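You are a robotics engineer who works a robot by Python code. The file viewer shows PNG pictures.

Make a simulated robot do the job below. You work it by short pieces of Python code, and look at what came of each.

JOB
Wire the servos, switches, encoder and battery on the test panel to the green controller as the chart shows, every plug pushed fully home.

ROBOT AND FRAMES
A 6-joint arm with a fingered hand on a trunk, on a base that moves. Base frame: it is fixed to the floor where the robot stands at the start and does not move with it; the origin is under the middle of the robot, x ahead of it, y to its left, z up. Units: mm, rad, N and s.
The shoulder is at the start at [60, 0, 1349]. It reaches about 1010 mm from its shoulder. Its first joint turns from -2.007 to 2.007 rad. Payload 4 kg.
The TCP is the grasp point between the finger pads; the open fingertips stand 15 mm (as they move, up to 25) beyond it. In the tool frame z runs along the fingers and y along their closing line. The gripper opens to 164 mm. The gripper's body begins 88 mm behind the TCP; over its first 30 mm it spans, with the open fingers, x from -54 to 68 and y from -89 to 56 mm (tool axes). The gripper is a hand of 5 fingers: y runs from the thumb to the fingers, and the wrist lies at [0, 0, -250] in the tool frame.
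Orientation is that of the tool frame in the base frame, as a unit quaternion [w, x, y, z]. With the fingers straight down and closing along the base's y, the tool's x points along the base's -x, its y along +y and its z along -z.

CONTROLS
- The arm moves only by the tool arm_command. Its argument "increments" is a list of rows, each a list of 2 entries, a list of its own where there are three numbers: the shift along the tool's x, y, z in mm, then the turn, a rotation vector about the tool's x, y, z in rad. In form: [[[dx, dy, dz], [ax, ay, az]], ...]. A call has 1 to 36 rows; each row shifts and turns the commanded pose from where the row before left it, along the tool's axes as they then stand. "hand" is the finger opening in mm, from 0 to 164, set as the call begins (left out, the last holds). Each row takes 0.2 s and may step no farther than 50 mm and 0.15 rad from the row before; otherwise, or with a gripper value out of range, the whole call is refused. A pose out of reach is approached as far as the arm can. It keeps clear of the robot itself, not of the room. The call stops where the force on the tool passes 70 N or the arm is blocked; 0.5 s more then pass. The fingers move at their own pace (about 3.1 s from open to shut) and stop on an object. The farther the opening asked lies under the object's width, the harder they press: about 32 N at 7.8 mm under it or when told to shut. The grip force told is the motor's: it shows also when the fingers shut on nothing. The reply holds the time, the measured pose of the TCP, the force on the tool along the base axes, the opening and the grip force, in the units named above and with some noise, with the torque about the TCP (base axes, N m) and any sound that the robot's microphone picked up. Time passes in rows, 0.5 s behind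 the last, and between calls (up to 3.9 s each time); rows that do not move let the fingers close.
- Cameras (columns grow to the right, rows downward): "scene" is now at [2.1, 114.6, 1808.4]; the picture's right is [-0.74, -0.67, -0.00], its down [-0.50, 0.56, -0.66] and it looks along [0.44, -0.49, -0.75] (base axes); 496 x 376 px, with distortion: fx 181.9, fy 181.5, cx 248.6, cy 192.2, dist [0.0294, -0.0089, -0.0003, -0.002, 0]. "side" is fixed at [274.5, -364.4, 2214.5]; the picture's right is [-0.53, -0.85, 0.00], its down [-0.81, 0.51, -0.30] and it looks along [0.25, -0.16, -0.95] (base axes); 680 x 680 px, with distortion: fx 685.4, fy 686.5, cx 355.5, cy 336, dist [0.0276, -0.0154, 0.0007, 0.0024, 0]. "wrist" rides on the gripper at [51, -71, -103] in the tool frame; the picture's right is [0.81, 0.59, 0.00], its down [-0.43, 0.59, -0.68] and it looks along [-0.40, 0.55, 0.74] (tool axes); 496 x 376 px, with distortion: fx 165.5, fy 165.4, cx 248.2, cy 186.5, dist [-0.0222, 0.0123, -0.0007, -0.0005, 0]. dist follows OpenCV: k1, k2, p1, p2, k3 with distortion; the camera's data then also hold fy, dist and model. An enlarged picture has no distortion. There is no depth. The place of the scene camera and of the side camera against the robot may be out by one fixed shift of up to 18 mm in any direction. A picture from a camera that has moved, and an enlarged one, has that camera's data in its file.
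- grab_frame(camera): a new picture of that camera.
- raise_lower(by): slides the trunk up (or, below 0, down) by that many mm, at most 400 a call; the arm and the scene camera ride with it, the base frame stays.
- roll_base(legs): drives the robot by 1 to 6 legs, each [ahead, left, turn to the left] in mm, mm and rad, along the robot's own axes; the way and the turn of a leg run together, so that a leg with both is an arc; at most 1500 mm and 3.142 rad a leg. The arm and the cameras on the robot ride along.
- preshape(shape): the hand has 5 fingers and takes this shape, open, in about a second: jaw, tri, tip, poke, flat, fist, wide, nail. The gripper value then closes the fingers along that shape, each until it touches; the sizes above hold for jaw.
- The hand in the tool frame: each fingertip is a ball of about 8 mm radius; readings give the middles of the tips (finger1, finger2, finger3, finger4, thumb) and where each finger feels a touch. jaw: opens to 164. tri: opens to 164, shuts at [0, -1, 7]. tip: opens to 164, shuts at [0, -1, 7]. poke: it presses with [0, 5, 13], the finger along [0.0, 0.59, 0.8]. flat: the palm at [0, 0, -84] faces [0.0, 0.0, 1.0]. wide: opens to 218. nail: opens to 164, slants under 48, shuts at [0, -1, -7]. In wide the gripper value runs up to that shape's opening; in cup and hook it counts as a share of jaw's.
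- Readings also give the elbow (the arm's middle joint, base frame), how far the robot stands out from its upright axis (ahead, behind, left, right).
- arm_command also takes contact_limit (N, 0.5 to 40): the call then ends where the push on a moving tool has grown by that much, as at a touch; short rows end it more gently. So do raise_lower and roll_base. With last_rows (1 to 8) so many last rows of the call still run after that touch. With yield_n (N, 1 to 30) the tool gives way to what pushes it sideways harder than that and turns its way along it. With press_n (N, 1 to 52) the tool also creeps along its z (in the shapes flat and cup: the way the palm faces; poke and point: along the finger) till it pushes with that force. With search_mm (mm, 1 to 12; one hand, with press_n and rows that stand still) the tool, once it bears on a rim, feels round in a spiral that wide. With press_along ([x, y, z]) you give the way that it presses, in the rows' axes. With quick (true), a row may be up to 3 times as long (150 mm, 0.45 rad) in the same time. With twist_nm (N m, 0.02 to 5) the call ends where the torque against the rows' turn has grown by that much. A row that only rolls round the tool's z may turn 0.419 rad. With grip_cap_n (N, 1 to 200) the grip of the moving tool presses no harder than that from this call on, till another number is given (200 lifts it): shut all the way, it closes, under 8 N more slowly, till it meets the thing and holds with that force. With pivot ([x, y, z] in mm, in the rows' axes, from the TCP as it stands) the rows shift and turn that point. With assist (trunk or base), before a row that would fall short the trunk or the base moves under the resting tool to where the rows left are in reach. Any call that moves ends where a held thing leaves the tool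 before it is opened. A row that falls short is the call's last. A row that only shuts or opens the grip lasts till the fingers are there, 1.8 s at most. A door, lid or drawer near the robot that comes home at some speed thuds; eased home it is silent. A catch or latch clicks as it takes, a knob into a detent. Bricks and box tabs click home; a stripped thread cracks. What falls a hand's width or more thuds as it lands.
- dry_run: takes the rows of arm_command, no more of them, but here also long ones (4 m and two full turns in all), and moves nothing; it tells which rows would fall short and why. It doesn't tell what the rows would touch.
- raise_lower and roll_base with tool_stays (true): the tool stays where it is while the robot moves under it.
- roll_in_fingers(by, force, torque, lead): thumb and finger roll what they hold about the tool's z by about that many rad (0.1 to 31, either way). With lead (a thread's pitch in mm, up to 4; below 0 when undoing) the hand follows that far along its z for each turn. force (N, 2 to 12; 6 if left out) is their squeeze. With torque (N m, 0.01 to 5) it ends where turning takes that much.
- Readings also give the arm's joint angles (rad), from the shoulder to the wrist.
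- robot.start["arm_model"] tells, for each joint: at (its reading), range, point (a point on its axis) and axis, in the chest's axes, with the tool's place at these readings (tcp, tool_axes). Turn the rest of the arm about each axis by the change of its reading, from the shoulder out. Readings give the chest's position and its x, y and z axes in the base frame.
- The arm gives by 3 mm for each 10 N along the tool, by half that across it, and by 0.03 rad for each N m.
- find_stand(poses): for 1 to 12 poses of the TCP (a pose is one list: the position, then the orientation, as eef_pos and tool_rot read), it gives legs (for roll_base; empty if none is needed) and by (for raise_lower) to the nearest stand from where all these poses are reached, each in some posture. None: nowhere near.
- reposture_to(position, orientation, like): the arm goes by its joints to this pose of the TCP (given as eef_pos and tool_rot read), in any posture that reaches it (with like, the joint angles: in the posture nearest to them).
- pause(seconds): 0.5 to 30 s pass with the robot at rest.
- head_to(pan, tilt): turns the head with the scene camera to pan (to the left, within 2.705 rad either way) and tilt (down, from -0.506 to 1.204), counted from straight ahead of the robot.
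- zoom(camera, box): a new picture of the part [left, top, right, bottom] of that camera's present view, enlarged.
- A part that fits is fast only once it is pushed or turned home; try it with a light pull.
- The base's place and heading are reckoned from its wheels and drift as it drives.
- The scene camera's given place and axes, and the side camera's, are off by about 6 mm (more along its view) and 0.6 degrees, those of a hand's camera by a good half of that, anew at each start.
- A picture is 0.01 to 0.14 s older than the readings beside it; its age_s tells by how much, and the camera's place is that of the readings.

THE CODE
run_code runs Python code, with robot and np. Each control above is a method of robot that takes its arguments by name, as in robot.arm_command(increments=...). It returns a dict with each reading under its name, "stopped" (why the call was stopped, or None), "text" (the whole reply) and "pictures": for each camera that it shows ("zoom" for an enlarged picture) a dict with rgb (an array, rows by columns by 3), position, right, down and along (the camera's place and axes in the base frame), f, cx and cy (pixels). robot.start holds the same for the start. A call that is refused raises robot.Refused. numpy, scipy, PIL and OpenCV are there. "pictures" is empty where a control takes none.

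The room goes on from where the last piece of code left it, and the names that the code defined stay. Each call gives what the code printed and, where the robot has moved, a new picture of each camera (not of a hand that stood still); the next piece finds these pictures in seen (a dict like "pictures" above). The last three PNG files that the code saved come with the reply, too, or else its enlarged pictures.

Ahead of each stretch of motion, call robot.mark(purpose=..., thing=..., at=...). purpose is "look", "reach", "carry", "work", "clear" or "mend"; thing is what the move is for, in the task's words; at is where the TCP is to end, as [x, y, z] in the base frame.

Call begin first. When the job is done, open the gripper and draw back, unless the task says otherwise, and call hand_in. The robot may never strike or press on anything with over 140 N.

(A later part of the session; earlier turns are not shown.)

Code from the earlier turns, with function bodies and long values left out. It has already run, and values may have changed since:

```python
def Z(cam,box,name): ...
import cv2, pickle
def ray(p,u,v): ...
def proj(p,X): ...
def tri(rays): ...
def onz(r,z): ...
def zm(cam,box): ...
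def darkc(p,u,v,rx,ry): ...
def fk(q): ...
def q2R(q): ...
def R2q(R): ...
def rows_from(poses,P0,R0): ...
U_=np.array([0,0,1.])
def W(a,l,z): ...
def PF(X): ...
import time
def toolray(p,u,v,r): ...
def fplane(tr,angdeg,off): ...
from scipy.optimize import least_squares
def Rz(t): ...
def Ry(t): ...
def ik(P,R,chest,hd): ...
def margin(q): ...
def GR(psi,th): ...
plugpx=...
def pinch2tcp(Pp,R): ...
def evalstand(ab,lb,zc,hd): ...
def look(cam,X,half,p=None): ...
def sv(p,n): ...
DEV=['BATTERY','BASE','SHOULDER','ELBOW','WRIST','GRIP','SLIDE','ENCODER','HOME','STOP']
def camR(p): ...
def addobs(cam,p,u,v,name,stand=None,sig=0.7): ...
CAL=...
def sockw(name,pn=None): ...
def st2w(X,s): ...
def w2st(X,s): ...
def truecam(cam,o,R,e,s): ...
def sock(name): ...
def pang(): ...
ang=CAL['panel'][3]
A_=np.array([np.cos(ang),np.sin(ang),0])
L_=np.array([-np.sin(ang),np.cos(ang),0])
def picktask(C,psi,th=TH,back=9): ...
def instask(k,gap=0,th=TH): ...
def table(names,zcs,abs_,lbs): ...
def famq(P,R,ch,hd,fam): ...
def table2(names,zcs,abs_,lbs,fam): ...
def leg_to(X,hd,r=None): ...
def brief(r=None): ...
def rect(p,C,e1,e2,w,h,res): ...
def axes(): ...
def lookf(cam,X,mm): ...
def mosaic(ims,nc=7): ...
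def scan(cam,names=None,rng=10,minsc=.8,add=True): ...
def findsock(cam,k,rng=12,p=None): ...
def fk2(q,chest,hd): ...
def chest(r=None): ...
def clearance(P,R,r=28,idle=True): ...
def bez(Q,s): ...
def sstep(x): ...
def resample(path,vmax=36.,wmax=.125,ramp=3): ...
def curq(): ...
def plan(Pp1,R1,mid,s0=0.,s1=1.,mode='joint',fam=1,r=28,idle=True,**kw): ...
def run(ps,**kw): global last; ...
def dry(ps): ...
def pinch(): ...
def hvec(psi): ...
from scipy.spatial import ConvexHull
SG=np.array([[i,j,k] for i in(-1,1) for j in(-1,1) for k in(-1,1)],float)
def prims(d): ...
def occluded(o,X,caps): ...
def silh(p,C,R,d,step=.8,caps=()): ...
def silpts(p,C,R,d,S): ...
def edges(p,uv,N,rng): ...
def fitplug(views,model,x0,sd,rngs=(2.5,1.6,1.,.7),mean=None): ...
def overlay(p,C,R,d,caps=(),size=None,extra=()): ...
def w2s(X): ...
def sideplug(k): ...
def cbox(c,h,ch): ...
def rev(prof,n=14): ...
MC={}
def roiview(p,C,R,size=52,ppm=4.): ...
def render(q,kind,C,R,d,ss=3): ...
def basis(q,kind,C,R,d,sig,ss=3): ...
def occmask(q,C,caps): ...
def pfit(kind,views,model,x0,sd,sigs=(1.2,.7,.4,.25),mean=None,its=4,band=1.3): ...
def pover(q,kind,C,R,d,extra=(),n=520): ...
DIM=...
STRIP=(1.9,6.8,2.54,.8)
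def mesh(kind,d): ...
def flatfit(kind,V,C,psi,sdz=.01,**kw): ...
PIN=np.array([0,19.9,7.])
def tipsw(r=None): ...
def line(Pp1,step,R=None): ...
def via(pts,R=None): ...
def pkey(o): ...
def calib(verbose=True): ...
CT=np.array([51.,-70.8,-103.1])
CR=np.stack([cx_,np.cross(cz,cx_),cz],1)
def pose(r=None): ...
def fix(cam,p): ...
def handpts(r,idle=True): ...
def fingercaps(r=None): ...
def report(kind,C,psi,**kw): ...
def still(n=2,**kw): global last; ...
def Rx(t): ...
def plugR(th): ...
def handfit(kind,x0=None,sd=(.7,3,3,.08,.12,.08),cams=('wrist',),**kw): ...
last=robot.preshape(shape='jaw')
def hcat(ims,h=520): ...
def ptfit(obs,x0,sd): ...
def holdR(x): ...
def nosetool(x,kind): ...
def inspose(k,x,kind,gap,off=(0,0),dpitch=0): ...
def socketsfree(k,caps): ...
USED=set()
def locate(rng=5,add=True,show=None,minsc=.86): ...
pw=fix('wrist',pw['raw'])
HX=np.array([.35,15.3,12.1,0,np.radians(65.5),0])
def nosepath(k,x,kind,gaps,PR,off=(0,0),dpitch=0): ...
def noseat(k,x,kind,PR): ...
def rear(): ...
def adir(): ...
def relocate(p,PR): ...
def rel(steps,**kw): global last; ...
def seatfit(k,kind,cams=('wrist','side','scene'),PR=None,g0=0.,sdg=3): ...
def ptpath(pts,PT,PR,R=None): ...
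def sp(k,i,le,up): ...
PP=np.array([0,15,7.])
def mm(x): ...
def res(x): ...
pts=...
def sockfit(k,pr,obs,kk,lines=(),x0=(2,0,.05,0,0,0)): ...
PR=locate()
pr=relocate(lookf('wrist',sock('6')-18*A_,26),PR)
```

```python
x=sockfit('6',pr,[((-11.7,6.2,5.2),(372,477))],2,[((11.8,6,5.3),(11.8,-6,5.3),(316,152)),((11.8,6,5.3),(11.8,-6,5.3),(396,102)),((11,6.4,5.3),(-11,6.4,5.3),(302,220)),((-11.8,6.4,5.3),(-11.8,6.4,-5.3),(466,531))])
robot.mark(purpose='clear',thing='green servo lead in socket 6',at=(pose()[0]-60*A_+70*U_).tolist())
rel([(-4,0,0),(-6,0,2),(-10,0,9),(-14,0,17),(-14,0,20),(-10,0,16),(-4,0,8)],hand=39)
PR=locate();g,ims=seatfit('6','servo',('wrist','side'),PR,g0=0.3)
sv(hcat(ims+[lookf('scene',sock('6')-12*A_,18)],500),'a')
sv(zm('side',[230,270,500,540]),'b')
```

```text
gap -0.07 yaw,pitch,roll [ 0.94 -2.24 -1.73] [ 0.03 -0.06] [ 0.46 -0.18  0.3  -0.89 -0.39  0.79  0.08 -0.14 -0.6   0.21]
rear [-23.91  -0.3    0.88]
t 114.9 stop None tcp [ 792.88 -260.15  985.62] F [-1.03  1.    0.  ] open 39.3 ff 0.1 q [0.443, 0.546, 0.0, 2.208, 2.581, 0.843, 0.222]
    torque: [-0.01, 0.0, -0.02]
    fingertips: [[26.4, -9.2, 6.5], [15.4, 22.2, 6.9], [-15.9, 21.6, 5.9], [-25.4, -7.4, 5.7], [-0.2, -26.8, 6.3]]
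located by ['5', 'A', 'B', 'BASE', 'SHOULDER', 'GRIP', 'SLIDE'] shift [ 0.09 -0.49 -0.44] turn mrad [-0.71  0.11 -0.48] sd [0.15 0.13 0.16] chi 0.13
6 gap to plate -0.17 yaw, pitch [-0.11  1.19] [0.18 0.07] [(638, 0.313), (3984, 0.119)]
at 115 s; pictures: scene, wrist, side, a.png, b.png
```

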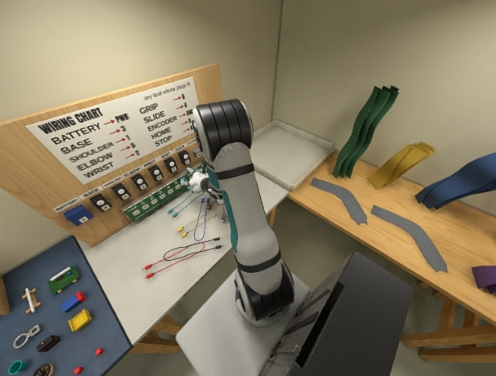

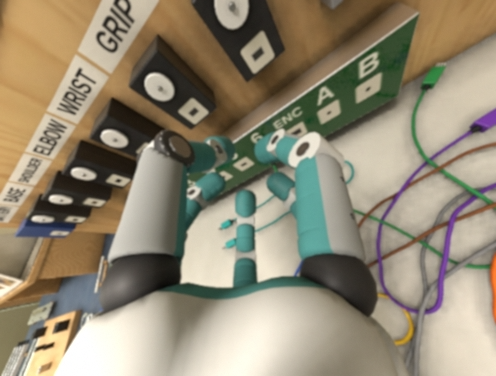

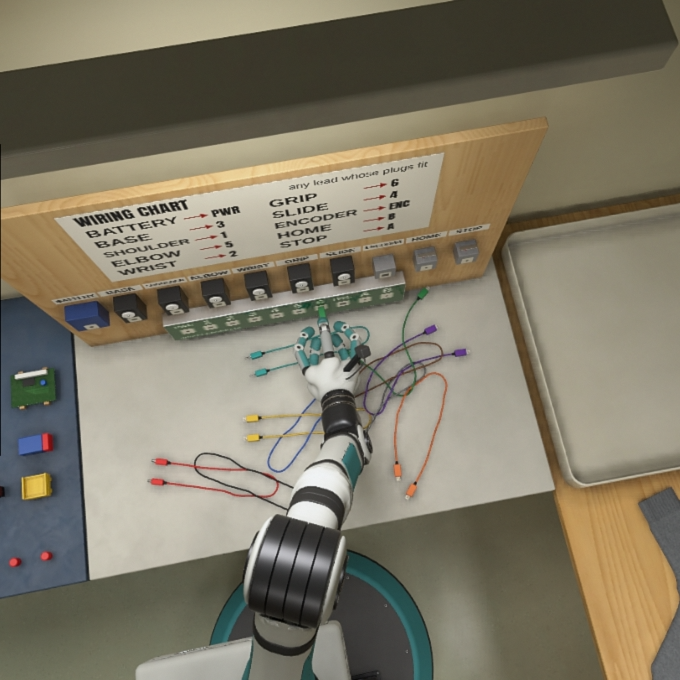

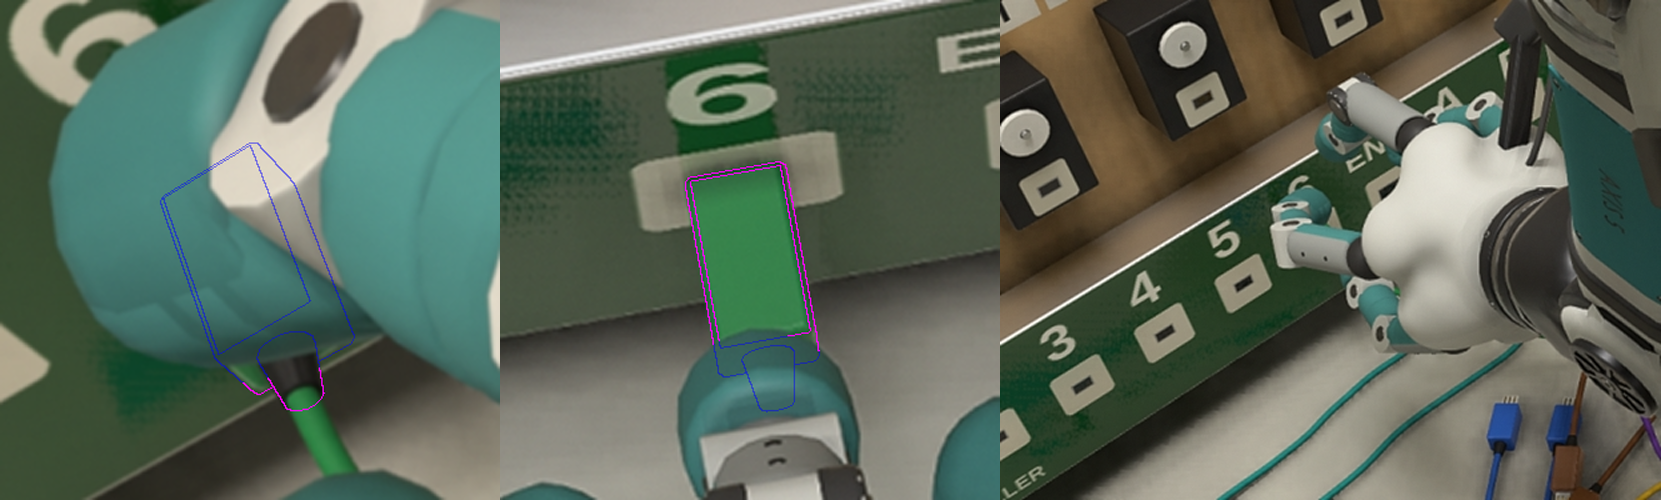

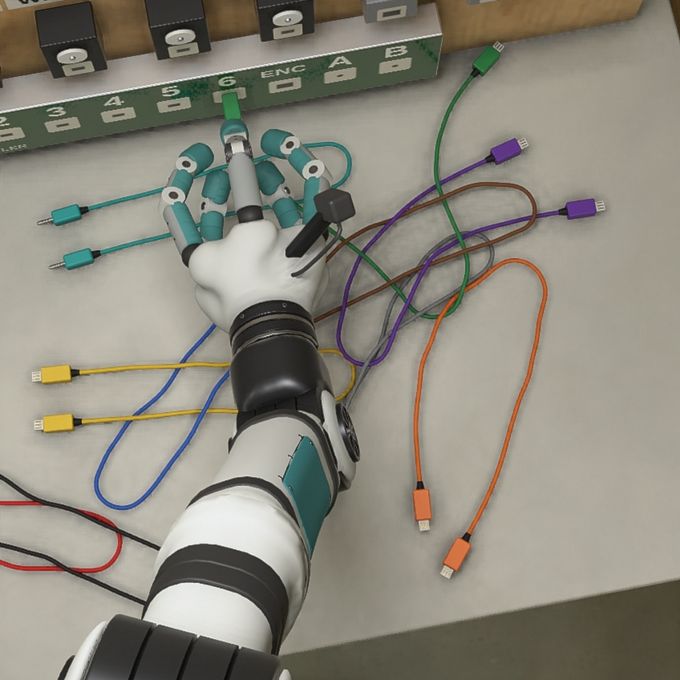

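```python
KIND={'red':'barrel','blk':'jack','teal':'jack','grey':'usb',**{c:'servo' for c in('yel','blue','brown','green','purp','org')}}
REF={}
for k,(p,n_,b_) in plugpx.items():
    u,v=((np.array(n_)+b_)/2).astype(int);REF.setdefault(k[:-1],[]).append(p['rgb'][v-4:v+5,u-4:u+5].reshape(-1,3).mean(0))
REF={k:np.mean(v,0) for k,v in REF.items()}
def topview(z=828,res=.6):
    "table seen from above: columns run to the right, rows toward the robot"
    C0=W(680,-195,z);out=None
    for box in ([60,255,330,600],[270,235,570,560]):
        b=[box[0],box[1],box[0]+max(box[2]-box[0],box[3]-box[1]),box[1]+max(box[2]-box[0],box[3]-box[1])]
        for bb in ([b[0],b[1],(b[0]+b[2])/2+15,(b[1]+b[3])/2+15],[(b[0]+b[2])/2-15,b[1],b[2],(b[1]+b[3])/2+15],[b[0],(b[1]+b[3])/2-15,(b[0]+b[2])/2+15,b[3]],[(b[0]+b[2])/2-15,(b[1]+b[3])/2-15,b[2],b[3]]):
            p=fix('side',zm('side',bb));im,xs,ys=rect(p,C0,-L_,-A_,960,540,res)
            q=dict(p);q['rgb']=np.full(p['rgb'].shape,255,np.uint8);ok=cv2.erode(rect(q,C0,-L_,-A_,960,540,res)[0][...,0],np.ones((5,5)))==255
            if out is None: out=im
            out[ok]=im[ok]
    return out,xs,ys,C0
def feat(c):
    lg=np.log(np.asarray(c,np.float32)+12);m=lg.mean(-1,keepdims=True);return np.concatenate([(lg-m)*2,m*.8],-1)
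def survey(name='a'):
    im,xs,ys,C0=topview();res=xs[1]-xs[0];F=feat(cv2.GaussianBlur(im,(0,0),.8));found=[];vis=im.copy();lum=im.mean(2)
    for col,ref in REF.items():
        th={'grey':.13,'blk':.25,'brown':.3}.get(col,.42)
        m=(np.linalg.norm(F-feat(ref),axis=2)<th).astype(np.uint8);m=cv2.morphologyEx(m,cv2.MORPH_CLOSE,np.ones((3,3)))
        o=cv2.morphologyEx(m,cv2.MORPH_OPEN,cv2.getStructuringElement(cv2.MORPH_ELLIPSE,(13,13)))
        n,lab,st,cen=cv2.connectedComponentsWithStats(o)
        for i in range(1,n):
            ar=st[i,4]*res*res
            if not 150<ar<480: continue
            yy,xx=np.nonzero(lab==i);w,V=np.linalg.eigh(np.cov(xx,yy));d=V[:,1]
            if not 1.3<np.sqrt(w[1]/w[0])<3.3 or not 17<np.sqrt(12*w[1])*res<29: continue
            def L(sg): return min(lum[int(np.clip(cen[i][1]+sg*d[1]*t/res,0,len(ys)-1)),int(np.clip(cen[i][0]+sg*d[0]*t/res,0,len(xs)-1))] for t in(14,15,16))
            if min(L(1),L(-1))>60: continue
            if L(1)<L(-1): d=-d
            X=C0-L_*(xs[0]+cen[i][0]*res)-A_*(ys[0]+cen[i][1]*res);X[2]=825.5;h=-L_*d[0]-A_*d[1];psi_=np.arctan2(h[1],h[0])
            found.append((col,X,psi_));cv2.arrowedLine(vis,tuple(cen[i].astype(int)),tuple((cen[i]+d*45).astype(int)),(255,0,255),1)
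            cv2.putText(vis,str(len(found)-1),tuple((cen[i]+d*55).astype(int)),0,.55,(200,0,200),2)
            print(len(found)-1,col,np.round(PF(X)[:2]),round((np.degrees(psi_-ang)+180)%360-180))
    for a_ in range(500,950,100):
        r_=int((680-a_-ys[0])/res);cv2.line(vis,(0,r_),(14,r_),(255,0,0),1);cv2.putText(vis,str(a_),(16,r_+5),0,.5,(255,0,0),1)
    for l_ in range(-600,300,100):
        c_=int((-195-l_-xs[0])/res);cv2.line(vis,(c_,len(ys)-14),(c_,len(ys)),(255,0,0),1);cv2.putText(vis,str(l_),(c_-18,len(ys)-18),0,.5,(255,0,0),1)
    sv(vis,name);return found
FD=survey()
```

```text
0 red [641. 111.] 73
1 red [603. 123.] 73
2 blk [ 692. -398.] -80
3 blk [ 686. -307.] 166
4 blk [ 660. -307.] -109
5 blk [ 418. -150.] -113
6 yel [694. -83.] 85
7 yel [654. -79.] 85
8 teal [ 827. -111.] 96
9 teal [ 787. -115.] 97
10 grey [ 764. -486.] 84
11 grey [ 505. -243.] -63
12 grey [439. -83.] 67
13 grey [423. -75.] -112
14 green [ 896. -264.] -180
15 green [ 897. -488.] -53
16 purp [ 812. -487.] -75
17 purp [ 751. -537.] -93
18 org [ 535. -356.] 175
19 org [ 492. -375.] 138
at 115 s; pictures: a.png
```

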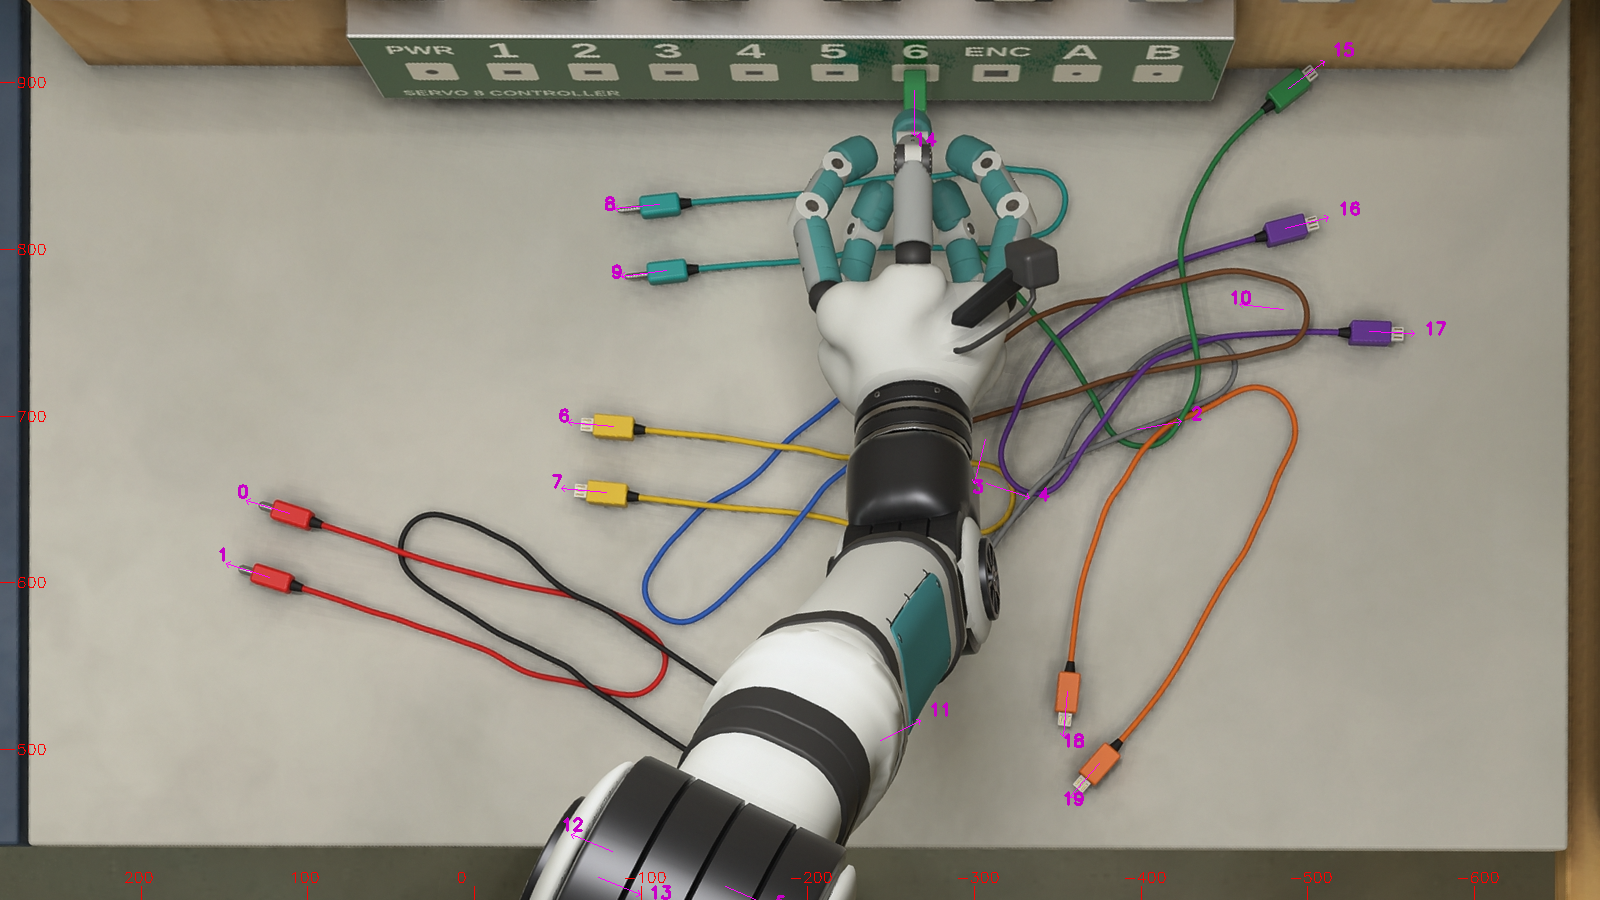

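```python
p=lookf('side',W(725,-400,823),85);im,_,_=rect(p,W(725,-400,823),-L_,-A_,220,180,.2);sv(im,'a')
p=lookf('wrist',W(725,-370,823),75);sv(hcat([p],750),'b')
p=lookf('scene',W(660,-260,823),130);sv(hcat([p],750),'c')
```

```text
at 115 s; pictures: a.png, b.png, c.png
```

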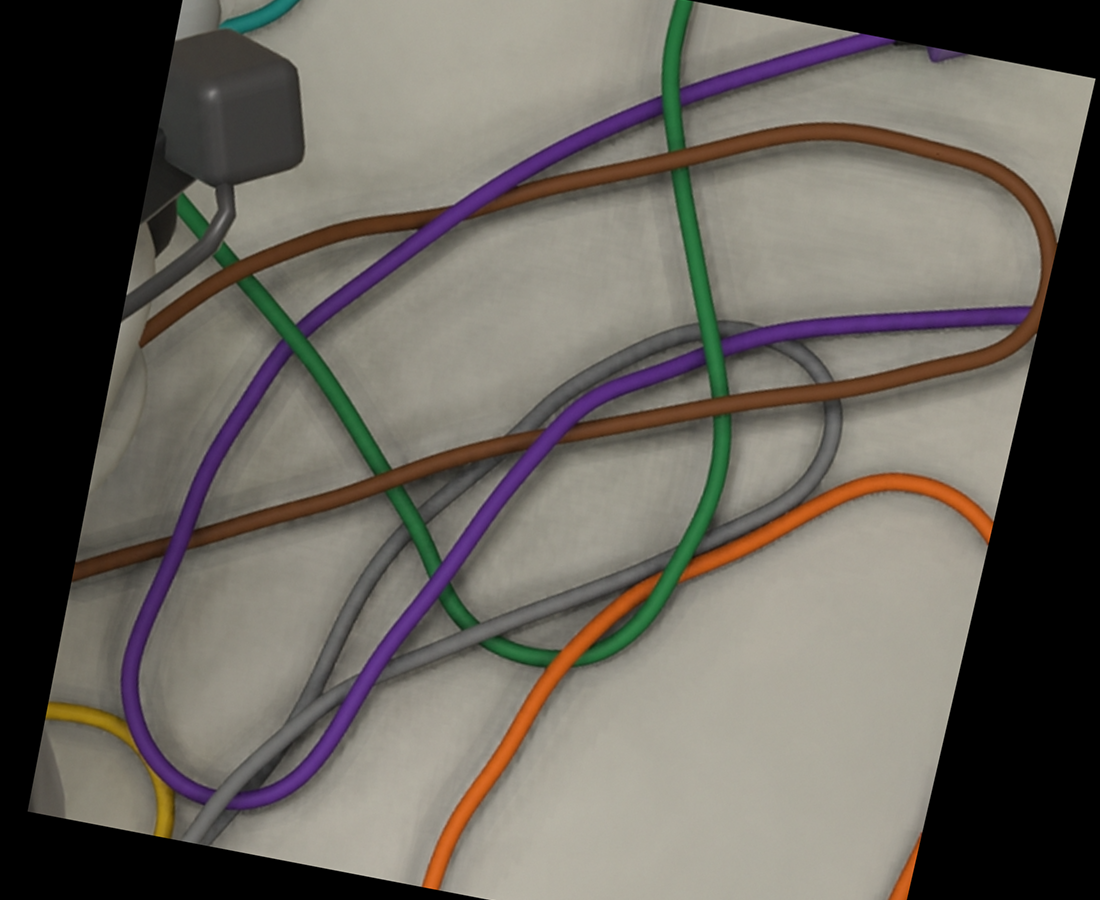

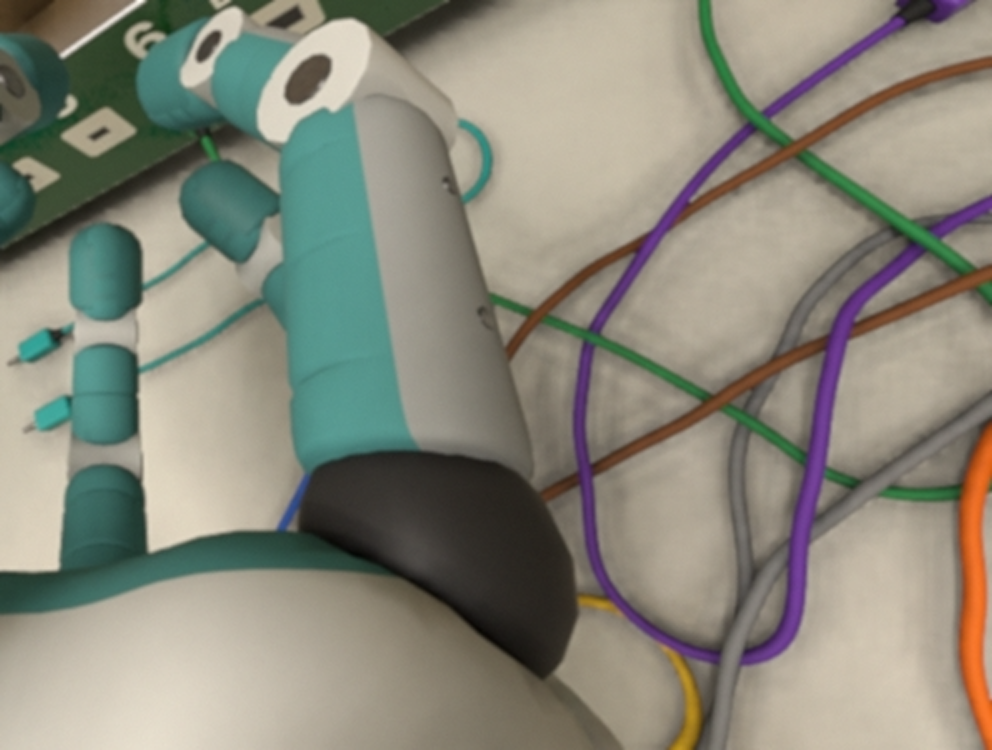

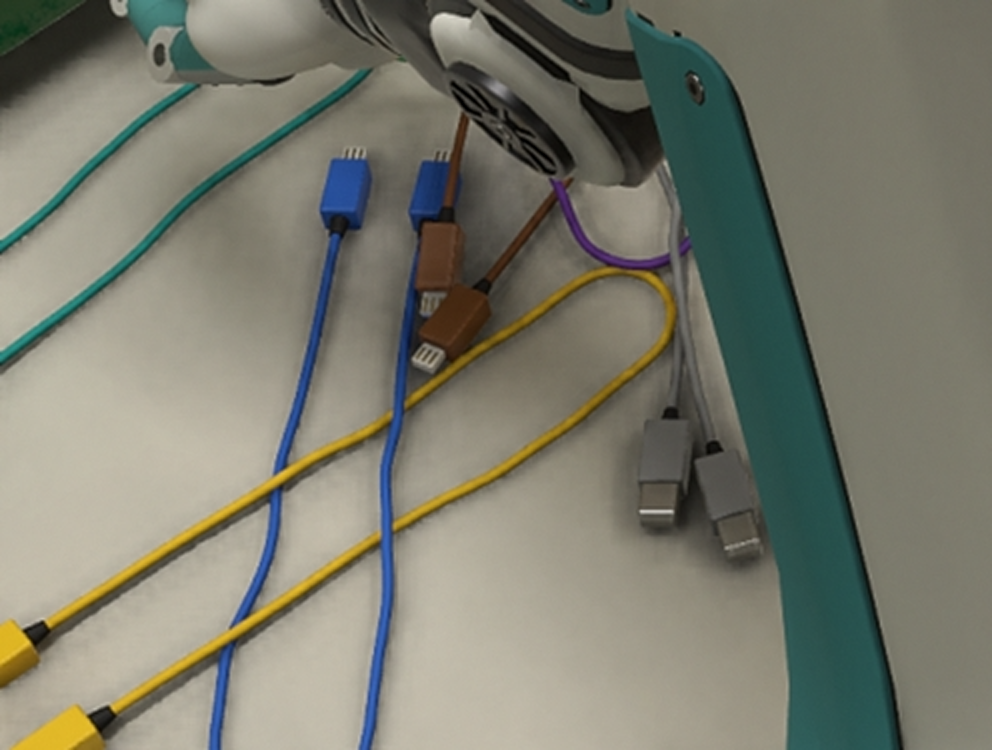

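```python
def tfix(p):
    o,R=truecam('side',CT,CR,CAL['wrist'],None);q={k:v for k,v in p.items() if k in('rgb','f','cx','cy')}
    q.update(position=o,right=R[:,0],down=R[:,1],along=R[:,2]);return q
pr0=tfix(pw);k_=680/375
WIN=np.array([ray(pr0,u/k_,v/k_)[1] for u,v in [(392,300),(476,322),(556,392),(560,430),(578,492),(625,520),(640,640),(340,640),(340,380)]])
def winmask(q):
    uv=proj(q,q['position']+WIN*150);m=np.zeros(q['rgb'].shape[:2],np.uint8);cv2.fillPoly(m,[np.round(uv).astype(np.int32)],1);return m>0
_roiview=roiview
def rearfit(kind,p,tips,x0=None,top=7.95,slants=(62,72,82),verbose=True):
    "held plug in the tool frame.  y: side shift, place along the axis, gap under the upper fingers, roll, slant, yaw"
    global roiview
    q0=tfix(p);F=(np.array(tips[0])+np.array(tips[3]))/2;F=(F+np.array([0,2.7,7.4]))/2;F[0]=0;H=DIM[kind][2]
    def m(y):
        R0=plugR(y[4]);return F+np.array([y[0],0,0])+y[1]*R0[:,0]-(y[2]+H/2)*R0[:,2],R0@Rz(y[5])@Rx(y[3]),DIM[kind]
    def rv(p,C,R):
        q=_roiview(p,C-R[:,0]*13,R,size=34,ppm=5.5);q['ok']&=winmask(q)
        if kind!='jack' or True:
            X=np.array(tips[2],float);u,v=proj(q,X+[3,0,0]);mk=np.zeros(q['ok'].shape,np.uint8);cv2.circle(mk,(int(u),int(v)),int(5.5*q['ppm']),1,-1);q['ok']&=mk==0
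        return q
    roiview=rv;best=[]
    try:
        for s in slants:
            for f0 in (-1.5,2.):
                y0=np.array([.2,f0,top,0,np.radians(s),0])
                y,e,sd,Qs=pfit(kind,[(q0,(),1.)],m,y0,[.5,4,.5,.05,.25,.03],sigs=(.9,.5),its=3,mean=[.1,0,top,0,1.2,0]);best.append((e[0][1] if e[0] else 9,y))
        best.sort(key=lambda t:t[0])
        y,e,sd,Qs=pfit(kind,[(q0,(),1.)],m,best[0][1],[.5,4,.5,.05,.25,.03],sigs=(.35,.2),mean=[.1,0,top,0,1.2,0])
    finally: roiview=_roiview
    C_,R_,d=m(y);x=np.r_[C_,y[3:]]
    if verbose: print('hold',C_,'roll,slant,yaw',np.degrees(y[3:]),'along,gap',y[1:3],'sd',sd[:3],np.degrees(sd[3:]),e,'tries',[(b[0],round(np.degrees(b[1][4]))) for b in best])
    return x,pover(Qs[0],kind,C_,R_,d)
t0=time.time();x,im=rearfit('servo',pw,[[6.2,3.3,6.9],[12.3,13.4,4.7],[-12.5,13.2,4.9],[-6.0,1.9,7.9],[0.1,-6.9,6.1]]);print(time.time()-t0,nosetool(x,'servo'),nosetool(HX,'servo'));sv(im,'a')
```

```text
hold [ 0.22 15.31 12.14] roll,slant,yaw [-2.01 63.22 -0.69] along,gap [-1.47  7.93] sd [0.26 0.13 0.27] [1.78 0.62 0.79] [(2158, 0.334)] tries [(0.271, 63), (0.279, 65), (0.28, 64), (0.281, 67), (0.281, 66), (0.313, 84)]
6.198791742324829 [ 0.46  6.29 29.99] [ 0.35  7.01 30.3 ]
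at 115 s; pictures: a.png
```

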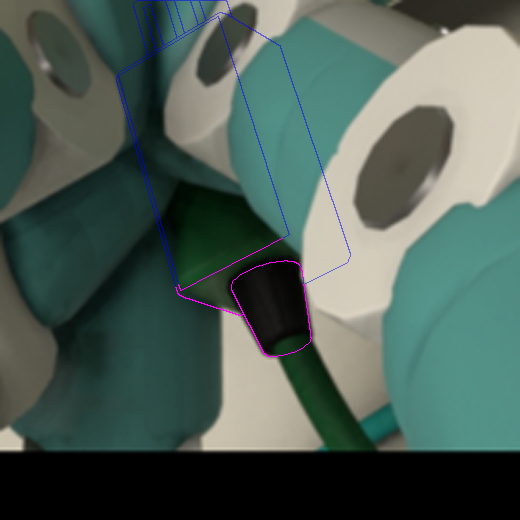

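```python
TZ=819.8
OPEN={'servo':38.,'jack':35.,'barrel':35.,'usb':41.5}
def setkind(kind):
    global PIN
    PIN=np.array([0,(DIM[kind][1]/2+8)*1.376,7.])
def touchz(th):
    return TZ+max(15.1*np.sin(th)-14.5*np.cos(th)+8.8,1.9*np.sin(th)+8)
def sidefit(kind,C,psi):
    C=C.copy();C[2]=TZ+DIM[kind][2]/2+.2
    c,p_,im,e=flatfit(kind,[(lookf('side',C,26),(),1.)],C,psi,sigs=(1.2,.6,.3));print('side fit',PF(c),round(np.degrees(p_-ang),1),e);return c,p_,im[0]
def approach(kind,C,psi,thing,th=47,dpsi=0,up=11,lift=50,mid=None,go=True,mode='joint',**kw):
    global CUR
    setkind(kind);th=np.radians(th);R1=GR(psi+np.radians(dpsi),th)
    G=C-8*hvec(psi);G[2]=touchz(th);T=G+up*U_;p0=pinch()
    mid=mid or [p0+(T-p0)*.25+max(0,T[2]+lift+20-p0[2])*U_*1.2,T+(lift+25)*U_-10*hvec(psi)]
    ps=plan(T,R1,mid,mode=mode,idle=False,**{'s1':.85,**kw})
    CUR=dict(kind=kind,C=C.copy(),psi=psi,th=th,R=R1,thing=thing,dpsi=np.radians(dpsi))
    if dry(ps) and go:
        robot.mark(purpose='reach',thing=thing,at=(G-R1@PIN).tolist());run(ps,hand=OPEN[kind])
        c,p_,im=report(kind,C,psi,sigs=(1.2,.7,.4,.25));CUR.update(C=c,psi=p_);sv(hcat([im,lookf('wrist',C,45)],450),'a')
    return ps
C,psi,im=sidefit('jack',FD[9][1],FD[9][2])
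ps=approach('jack',C,psi,'teal jack lead, first plug',go=False,mid=[pinch()-40*A_+20*L_,C+110*U_-25*A_])
```

```text
side fit [ 787.48 -115.51  825.5 ] 96.0 [(5738, 0.27)]
plan: 18 rows, margin 0.08 (end 0.10), max dq 0.03, table 9.7 (mid 36.2), panel 12.3, pitch -3..19, q end [0.34 1.1  0.   1.25 0.76 1.31 0.73]
every row is in reach
at 115 s; pictures: scene, wrist, side, 501_zoom.png
```

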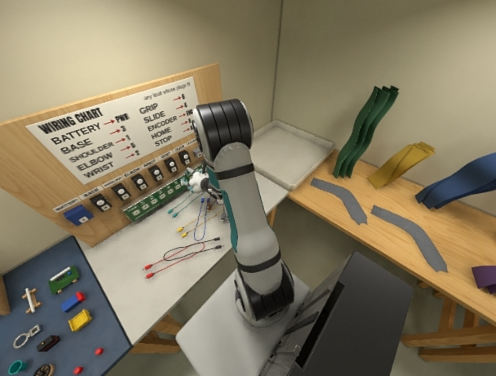

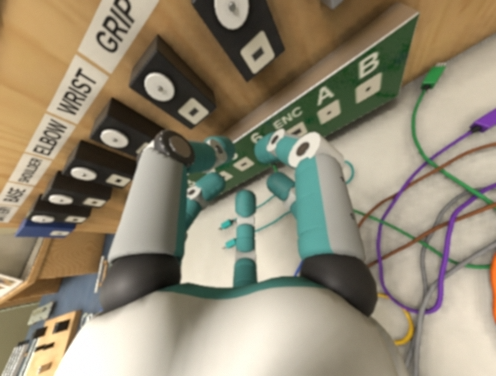

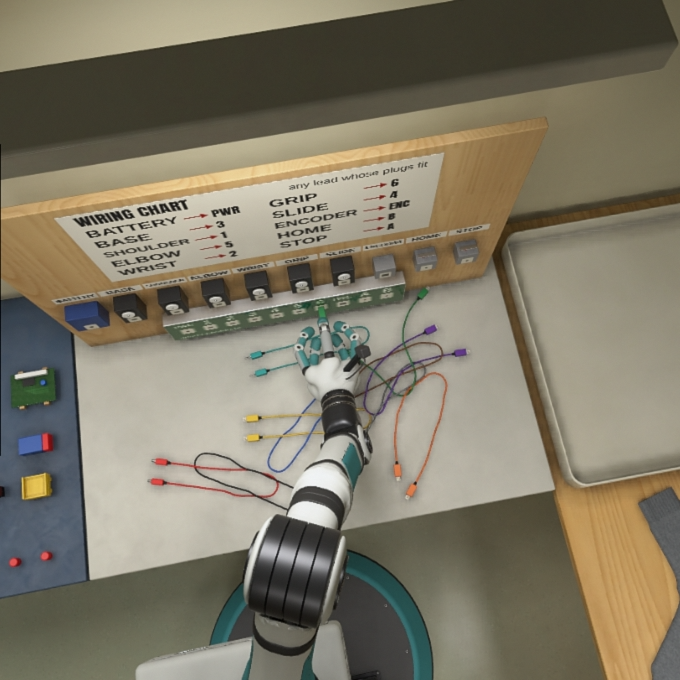

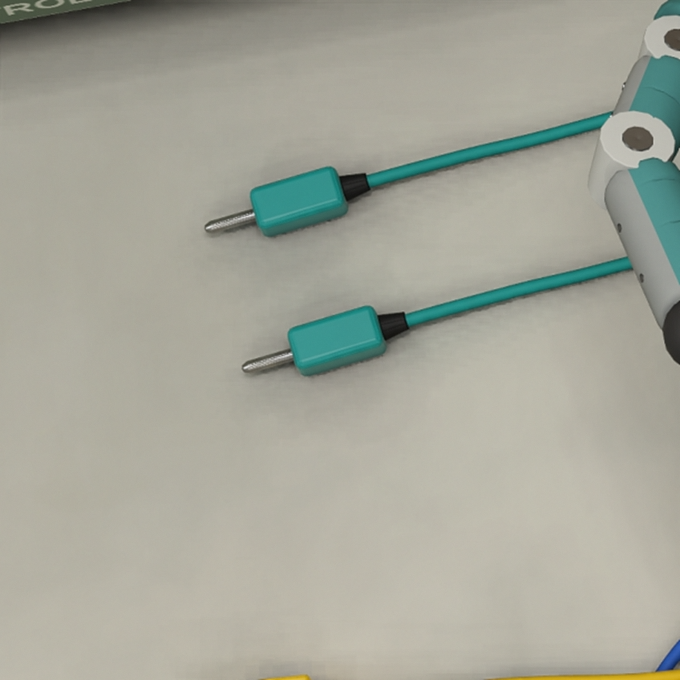

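```python
def clearance(P,R,r=28,idle=True):
    H=handpts(r,idle);X=P+H[:,:3]@R.T;a,l=axes();O=(sock('PWR')+sock('B'))/2
    c=np.stack([(X-O)@a,(X-O)@l,X[:,2]-O[2]],1)
    def box(lo,hi): return np.linalg.norm(np.maximum(np.maximum(np.array(lo)-c,c-np.array(hi)),0),axis=1)-H[:,3]
    d=[box([0,-241,-33],[40,241,50]),box([32,-430,-80],[60,430,480])]
    for i,k in enumerate(DEV):
        y=-(i-4.5)*80;w=30 if i==0 else 20.5;d.append(box([0,y-w,103],[40,y+w,115+(52 if i<7 else 34)]))
    for k in USED:
        s=sock(k)-O;d.append(box([-31,s@l-7,s[2]-6],[0,s@l+7,s[2]+6]))
    return float((X[:,2]-H[:,3]).min()-TZ),float(np.min(d))
ps=approach('jack',C,psi,'teal jack lead, first plug',dpsi=-2,mid=[pinch()-40*A_+20*L_,C+110*U_-25*A_])
```

```text
plan: 18 rows, margin 0.11 (end 0.13), max dq 0.03, table 9.7 (mid 36.2), panel 17.1, pitch -3..18, q end [0.34 1.08 0.   1.28 0.78 1.28 0.74]
every row is in reach
t 119.0 stop None tcp [ 787.49 -115.59  858.44] F [ 0.11  0.26 -0.2 ] open 34.4 ff 0.2 q [0.337, 1.077, 0.0, 1.288, 0.778, 1.279, 0.74]
    torque: [0.01, 0.02, -0.02]
    fingertips: [[23.6, -8.3, 5.7], [15.5, 20.5, 7.5], [-15.4, 20.7, 7.2], [-22.7, -7.9, 6.0], [0.2, -24.2, 6.9]]
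plug [ 787.09 -115.04  825.5 ] 96.9 [(5141, 0.242)]
f2 [ -9.93 -15.32  12.81] f3 [-8.65 15.56 12.93] pinch [-8.16  0.1  14.59]
at 119 s; pictures: scene, wrist, side, a.png
```

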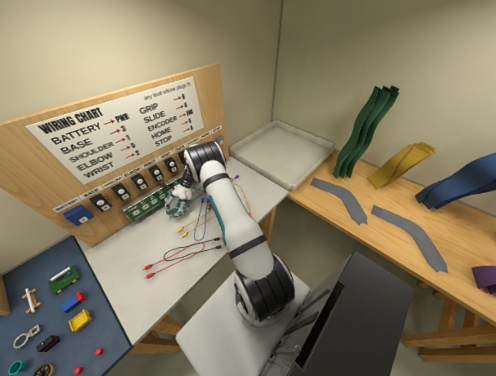

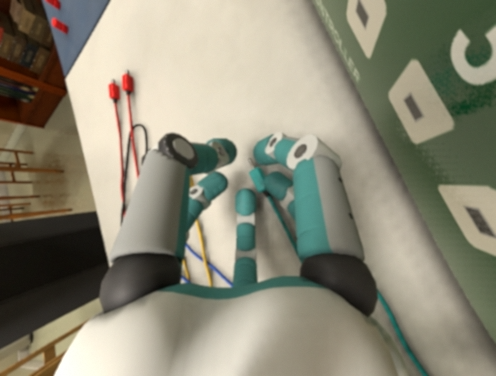

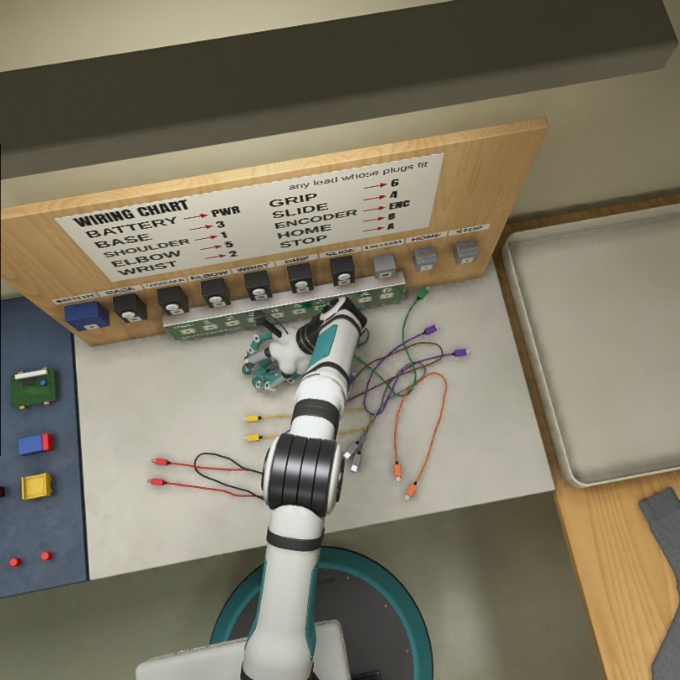

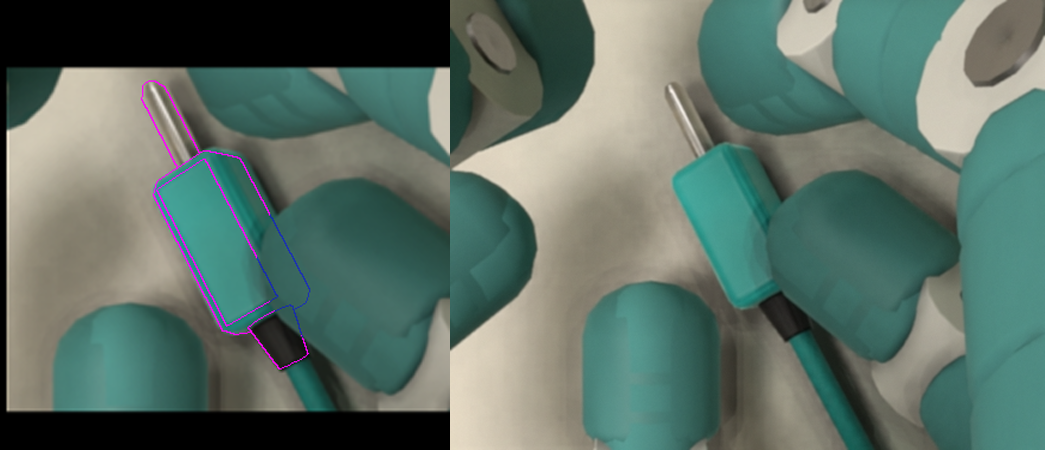

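```python
def grasp(back=8.,cap=16,press=1.5,fit=True):
    global HX
    C,psi,R1=CUR['C'],CUR['psi'],CUR['R']
    G=C-back*hvec(psi);G[2]=touchz(CUR['th'])-press;h=pinch()[2]-G[2]
    run(via([(G+h*.62*U_,6),(G+h*.22*U_,6),(G,4)],R1))
    still(3,hand=0,grip_cap_n=cap)
    if fit: measure()
def measure(extra=()):
    global HX
    p=rear();HX,im=rearfit(CUR['kind'],p,last['fingertips']);print('nose',nosetool(HX,CUR['kind']));sv(hcat([im,p]+list(extra),450),'a')
grasp(back=7.5)
```

```text
t 119.8 stop None tcp [ 787.63 -115.22  846.46] F [-0.6  -0.66  1.8 ] open 34.5 ff 0.1 q [0.337, 1.1, 0.0, 1.276, 0.78, 1.271, 0.733]
    torque: [-0.01, 0.03, 0.0]
    fingertips: [[23.6, -8.3, 5.7], [15.4, 19.4, 6.2], [-14.5, 19.6, 5.7], [-22.7, -7.9, 6.0], [0.2, -24.2, 6.9]]
    touch: [-, [14.2, 27.0, 12.0], [-15.2, 27.1, 10.5], -, -]
t 122.1 stop None tcp [ 787.89 -115.3   846.01] F [-0.22  0.56  0.6 ] open 4.1 ff 16.0 q [0.337, 1.1, 0.0, 1.276, 0.782, 1.269, 0.733]
    mean force: [0.22, 0.01, 0.1]
    torque: [0.01, 0.01, 0.03]
    fingertips: [[8.3, 1.7, 6.0], [10.8, 12.2, 4.1], [-12.3, 13.5, 4.2], [-7.6, 2.6, 6.0], [0.4, -3.3, 6.3]]
    touch: [-, -, [-8.0, 10.5, 5.1], -, -]
hold [-0.05 15.   12.19] roll,slant,yaw [-0.73 71.22  1.19] along,gap [1.15 8.17] sd [0.29 0.18 0.29] [2.04 0.96 1.02] [(1914, 0.335)] tries [(0.253, 68), (0.26, 70), (0.265, 72), (0.281, 88), (0.29, 69), (0.3, 69)]
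nose [-0.59  6.63 36.8 ]
at 122 s; pictures: scene, wrist, side, a.png
```

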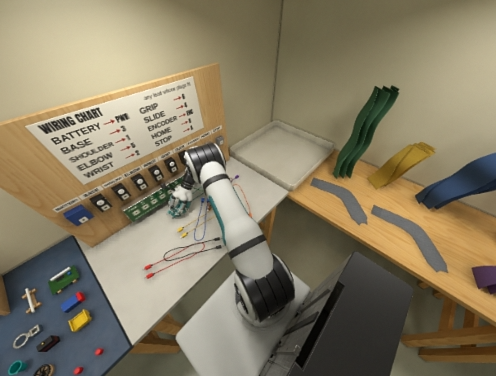

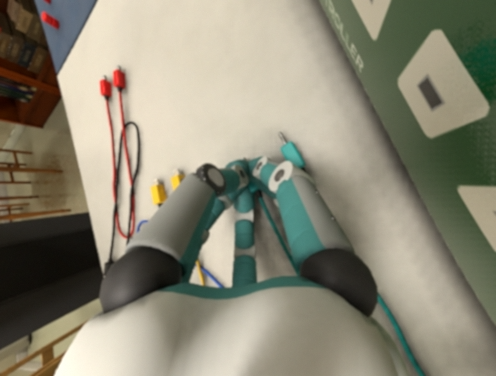

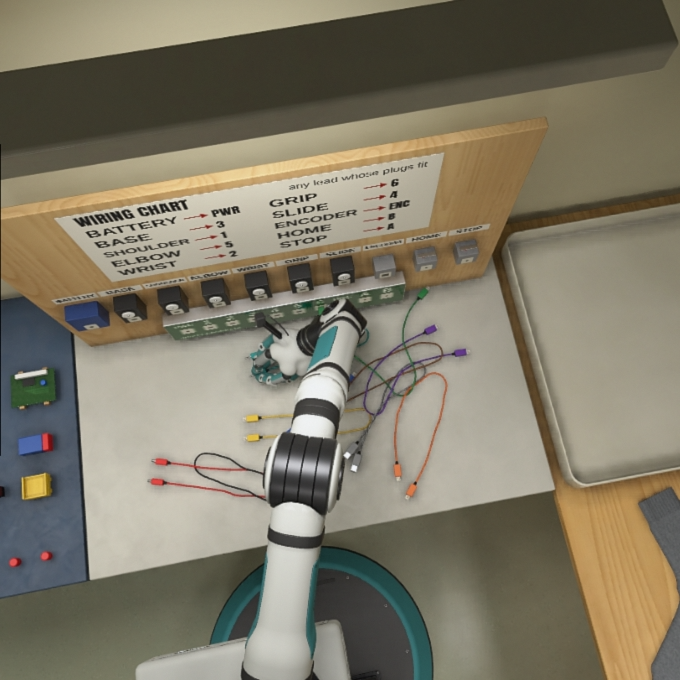

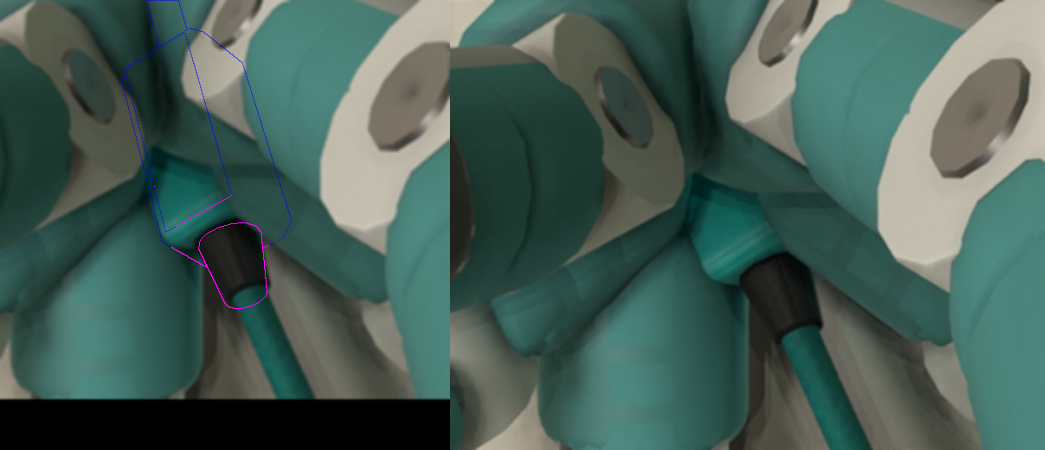

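```python
def holdworld(x=None):
    x=HX if x is None else x;P,R=pose();return P+R@x[:3],R@holdR(x)
def sideviews(cams=('scene','side')):
    C_,R_=holdworld();ims=[]
    for c_ in cams:
        p=lookf(c_,C_+10*R_[:,0],20);q=roiview(p,C_+6*R_[:,0],R_,size=52);ims+=[pover(q,CUR['kind'],C_,R_,DIM[CUR['kind']]),q['rgb']]
    return ims
sv(hcat(sideviews(),400),'a');C_,R_=holdworld();print('pin tip z',(C_+26*R_[:,0])[2]-TZ)
```

```text
pin tip z -3.771025894662557
at 122 s; pictures: a.png
```

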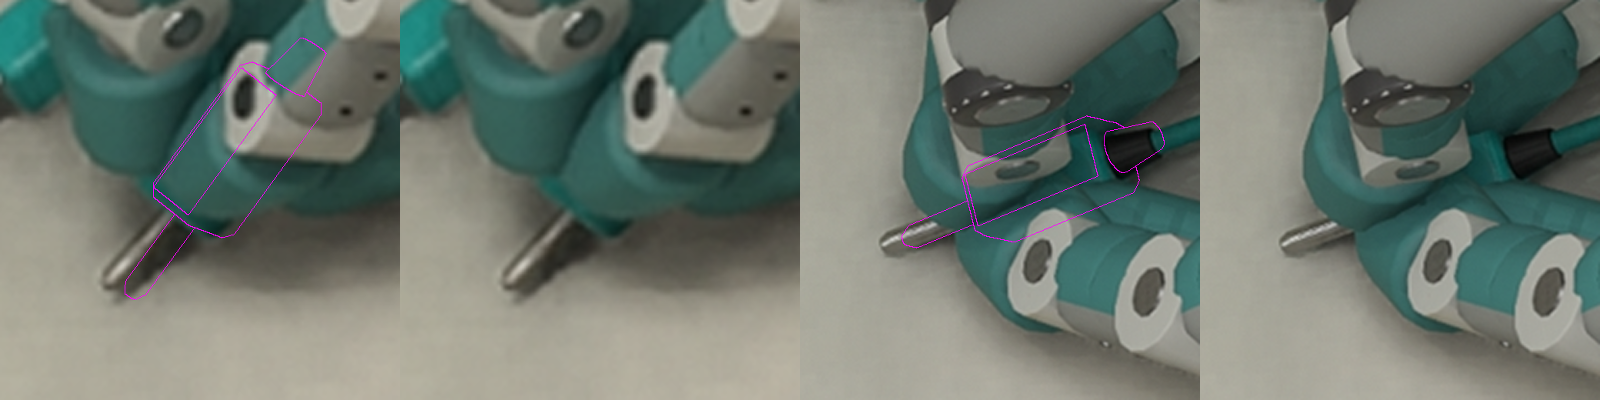

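```python
def rbox(h,rho):
    V=[];dirs=[np.array(v,float) for v in ((1,0,0),(0,1,0),(0,0,1),(1,1,0),(1,0,1),(0,1,1),(1,1,1))]
    for s in SG:
        for v in dirs: V.append(s*(np.array(h)-rho)+rho*s*v/np.linalg.norm(v))
    return np.array(V)
BOOT=[3.3,2.15,6.6]
def mesh(kind,d):
    key=(kind,tuple(np.round(d,4)),tuple(BOOT))
    if key in MC: return MC[key]
    L,Wd,H,ch,nl,nw,nh,ex=d[:8];r0,r1,bl=(d[12:15] if len(d)>12 else BOOT)
    if kind=='servo': nose=cbox([L/2+nl/2-.5,0,0],[nl/2+.5,nw/2,nh/2],.15)
    elif kind=='usb': nose=np.array([[x,y*(nw/2-e),z*(nh/2-e)] for x,e in((L/2-.5,0),(L/2+nl-ex,0),(L/2+nl,ex*.8)) for y in(-1,1) for z in(-1,1)])
    else: nose=rev([(L/2-.5,nw/2),(L/2+nl-ex,nw/2),(L/2+nl,nw/2*.5)],10)
    body=rbox([L/2,Wd/2,H/2],ch/.586) if kind in('jack','barrel') else cbox([0,0,0],[L/2,Wd/2,H/2],ch)
    parts=[nose,body,rev([(-L/2,r0),(-L/2-bl,r1)],12)];out=[]
    for V in parts:
        h=ConvexHull(V);out.append((V,h.simplices,h.equations))
    strips=[]
    if kind=='servo':
        x0,x1,pt,sw=(d[8:12] if len(d)>8 else STRIP)
        strips=[np.array([[L/2+x0,y-sw/2,nh/2],[L/2+x1,y-sw/2,nh/2],[L/2+x1,y+sw/2,nh/2],[L/2+x0,y+sw/2,nh/2]]) for y in(-pt,0,pt)]
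    if len(MC)>200: MC.clear()
    MC[key]=(out,strips);return MC[key]
MC.clear()
caps=fingercaps();C1=FD[8][1].copy();C1[2]=825.4
m=lambda x:(x[:3],Rz(x[3]),np.array([x[4],x[5],x[5],x[6],x[7],x[8],x[8],1.5,0,0,0,0,x[9],x[10],x[11]]))
V=[(lookf('wrist',C1,28),caps,1.)]
x,e,sd,Qs=pfit('jack',V,m,[*C1,FD[8][2],24,11,1.3,14,3.3,3.2,2.1,6.5],[3,3,.1,.1,1,.5,.4,1,.4,.4,.4,1]);print(PF(x[:3]),x[3:],e,sd)
ims=[pover(Qs[0],'jack',*m(x))]
C1=FD[6][1].copy();C1[2]=825.4
m=lambda x:(x[:3],Rz(x[3]),np.array([x[4],x[5],11,.5,8,8,4,0,*STRIP,x[6],x[7],x[8]]))
x,e,sd,Qs=pfit('servo',[(lookf('side',C1,28),(),1.)],m,[*C1,FD[6][2],24,13,3.2,2.1,6.5],[3,3,.1,.1,1,.5,.4,.4,1]);print(PF(x[:3]),x[3:],e,sd)
ims+=[pover(Qs[0],'servo',*m(x))];sv(hcat(ims),'a')
```

```text
[ 830.79 -110.21  825.38] [ 1.44 24.02 10.42  1.68 13.51  3.72  3.2   2.1   6.5 ] [(1021, 0.173)] [0.18 0.4  0.1  0.01 0.76 0.3  0.21 0.5  0.25 0.4  0.4  1.  ]
[694.14 -82.89 825.29] [ 1.12 24.19 13.43  3.15  2.27  9.12] [(6397, 0.322)] [0.03 0.02 0.06 0.   0.05 0.04 0.09 0.08 0.06]
at 122 s; pictures: a.png
```

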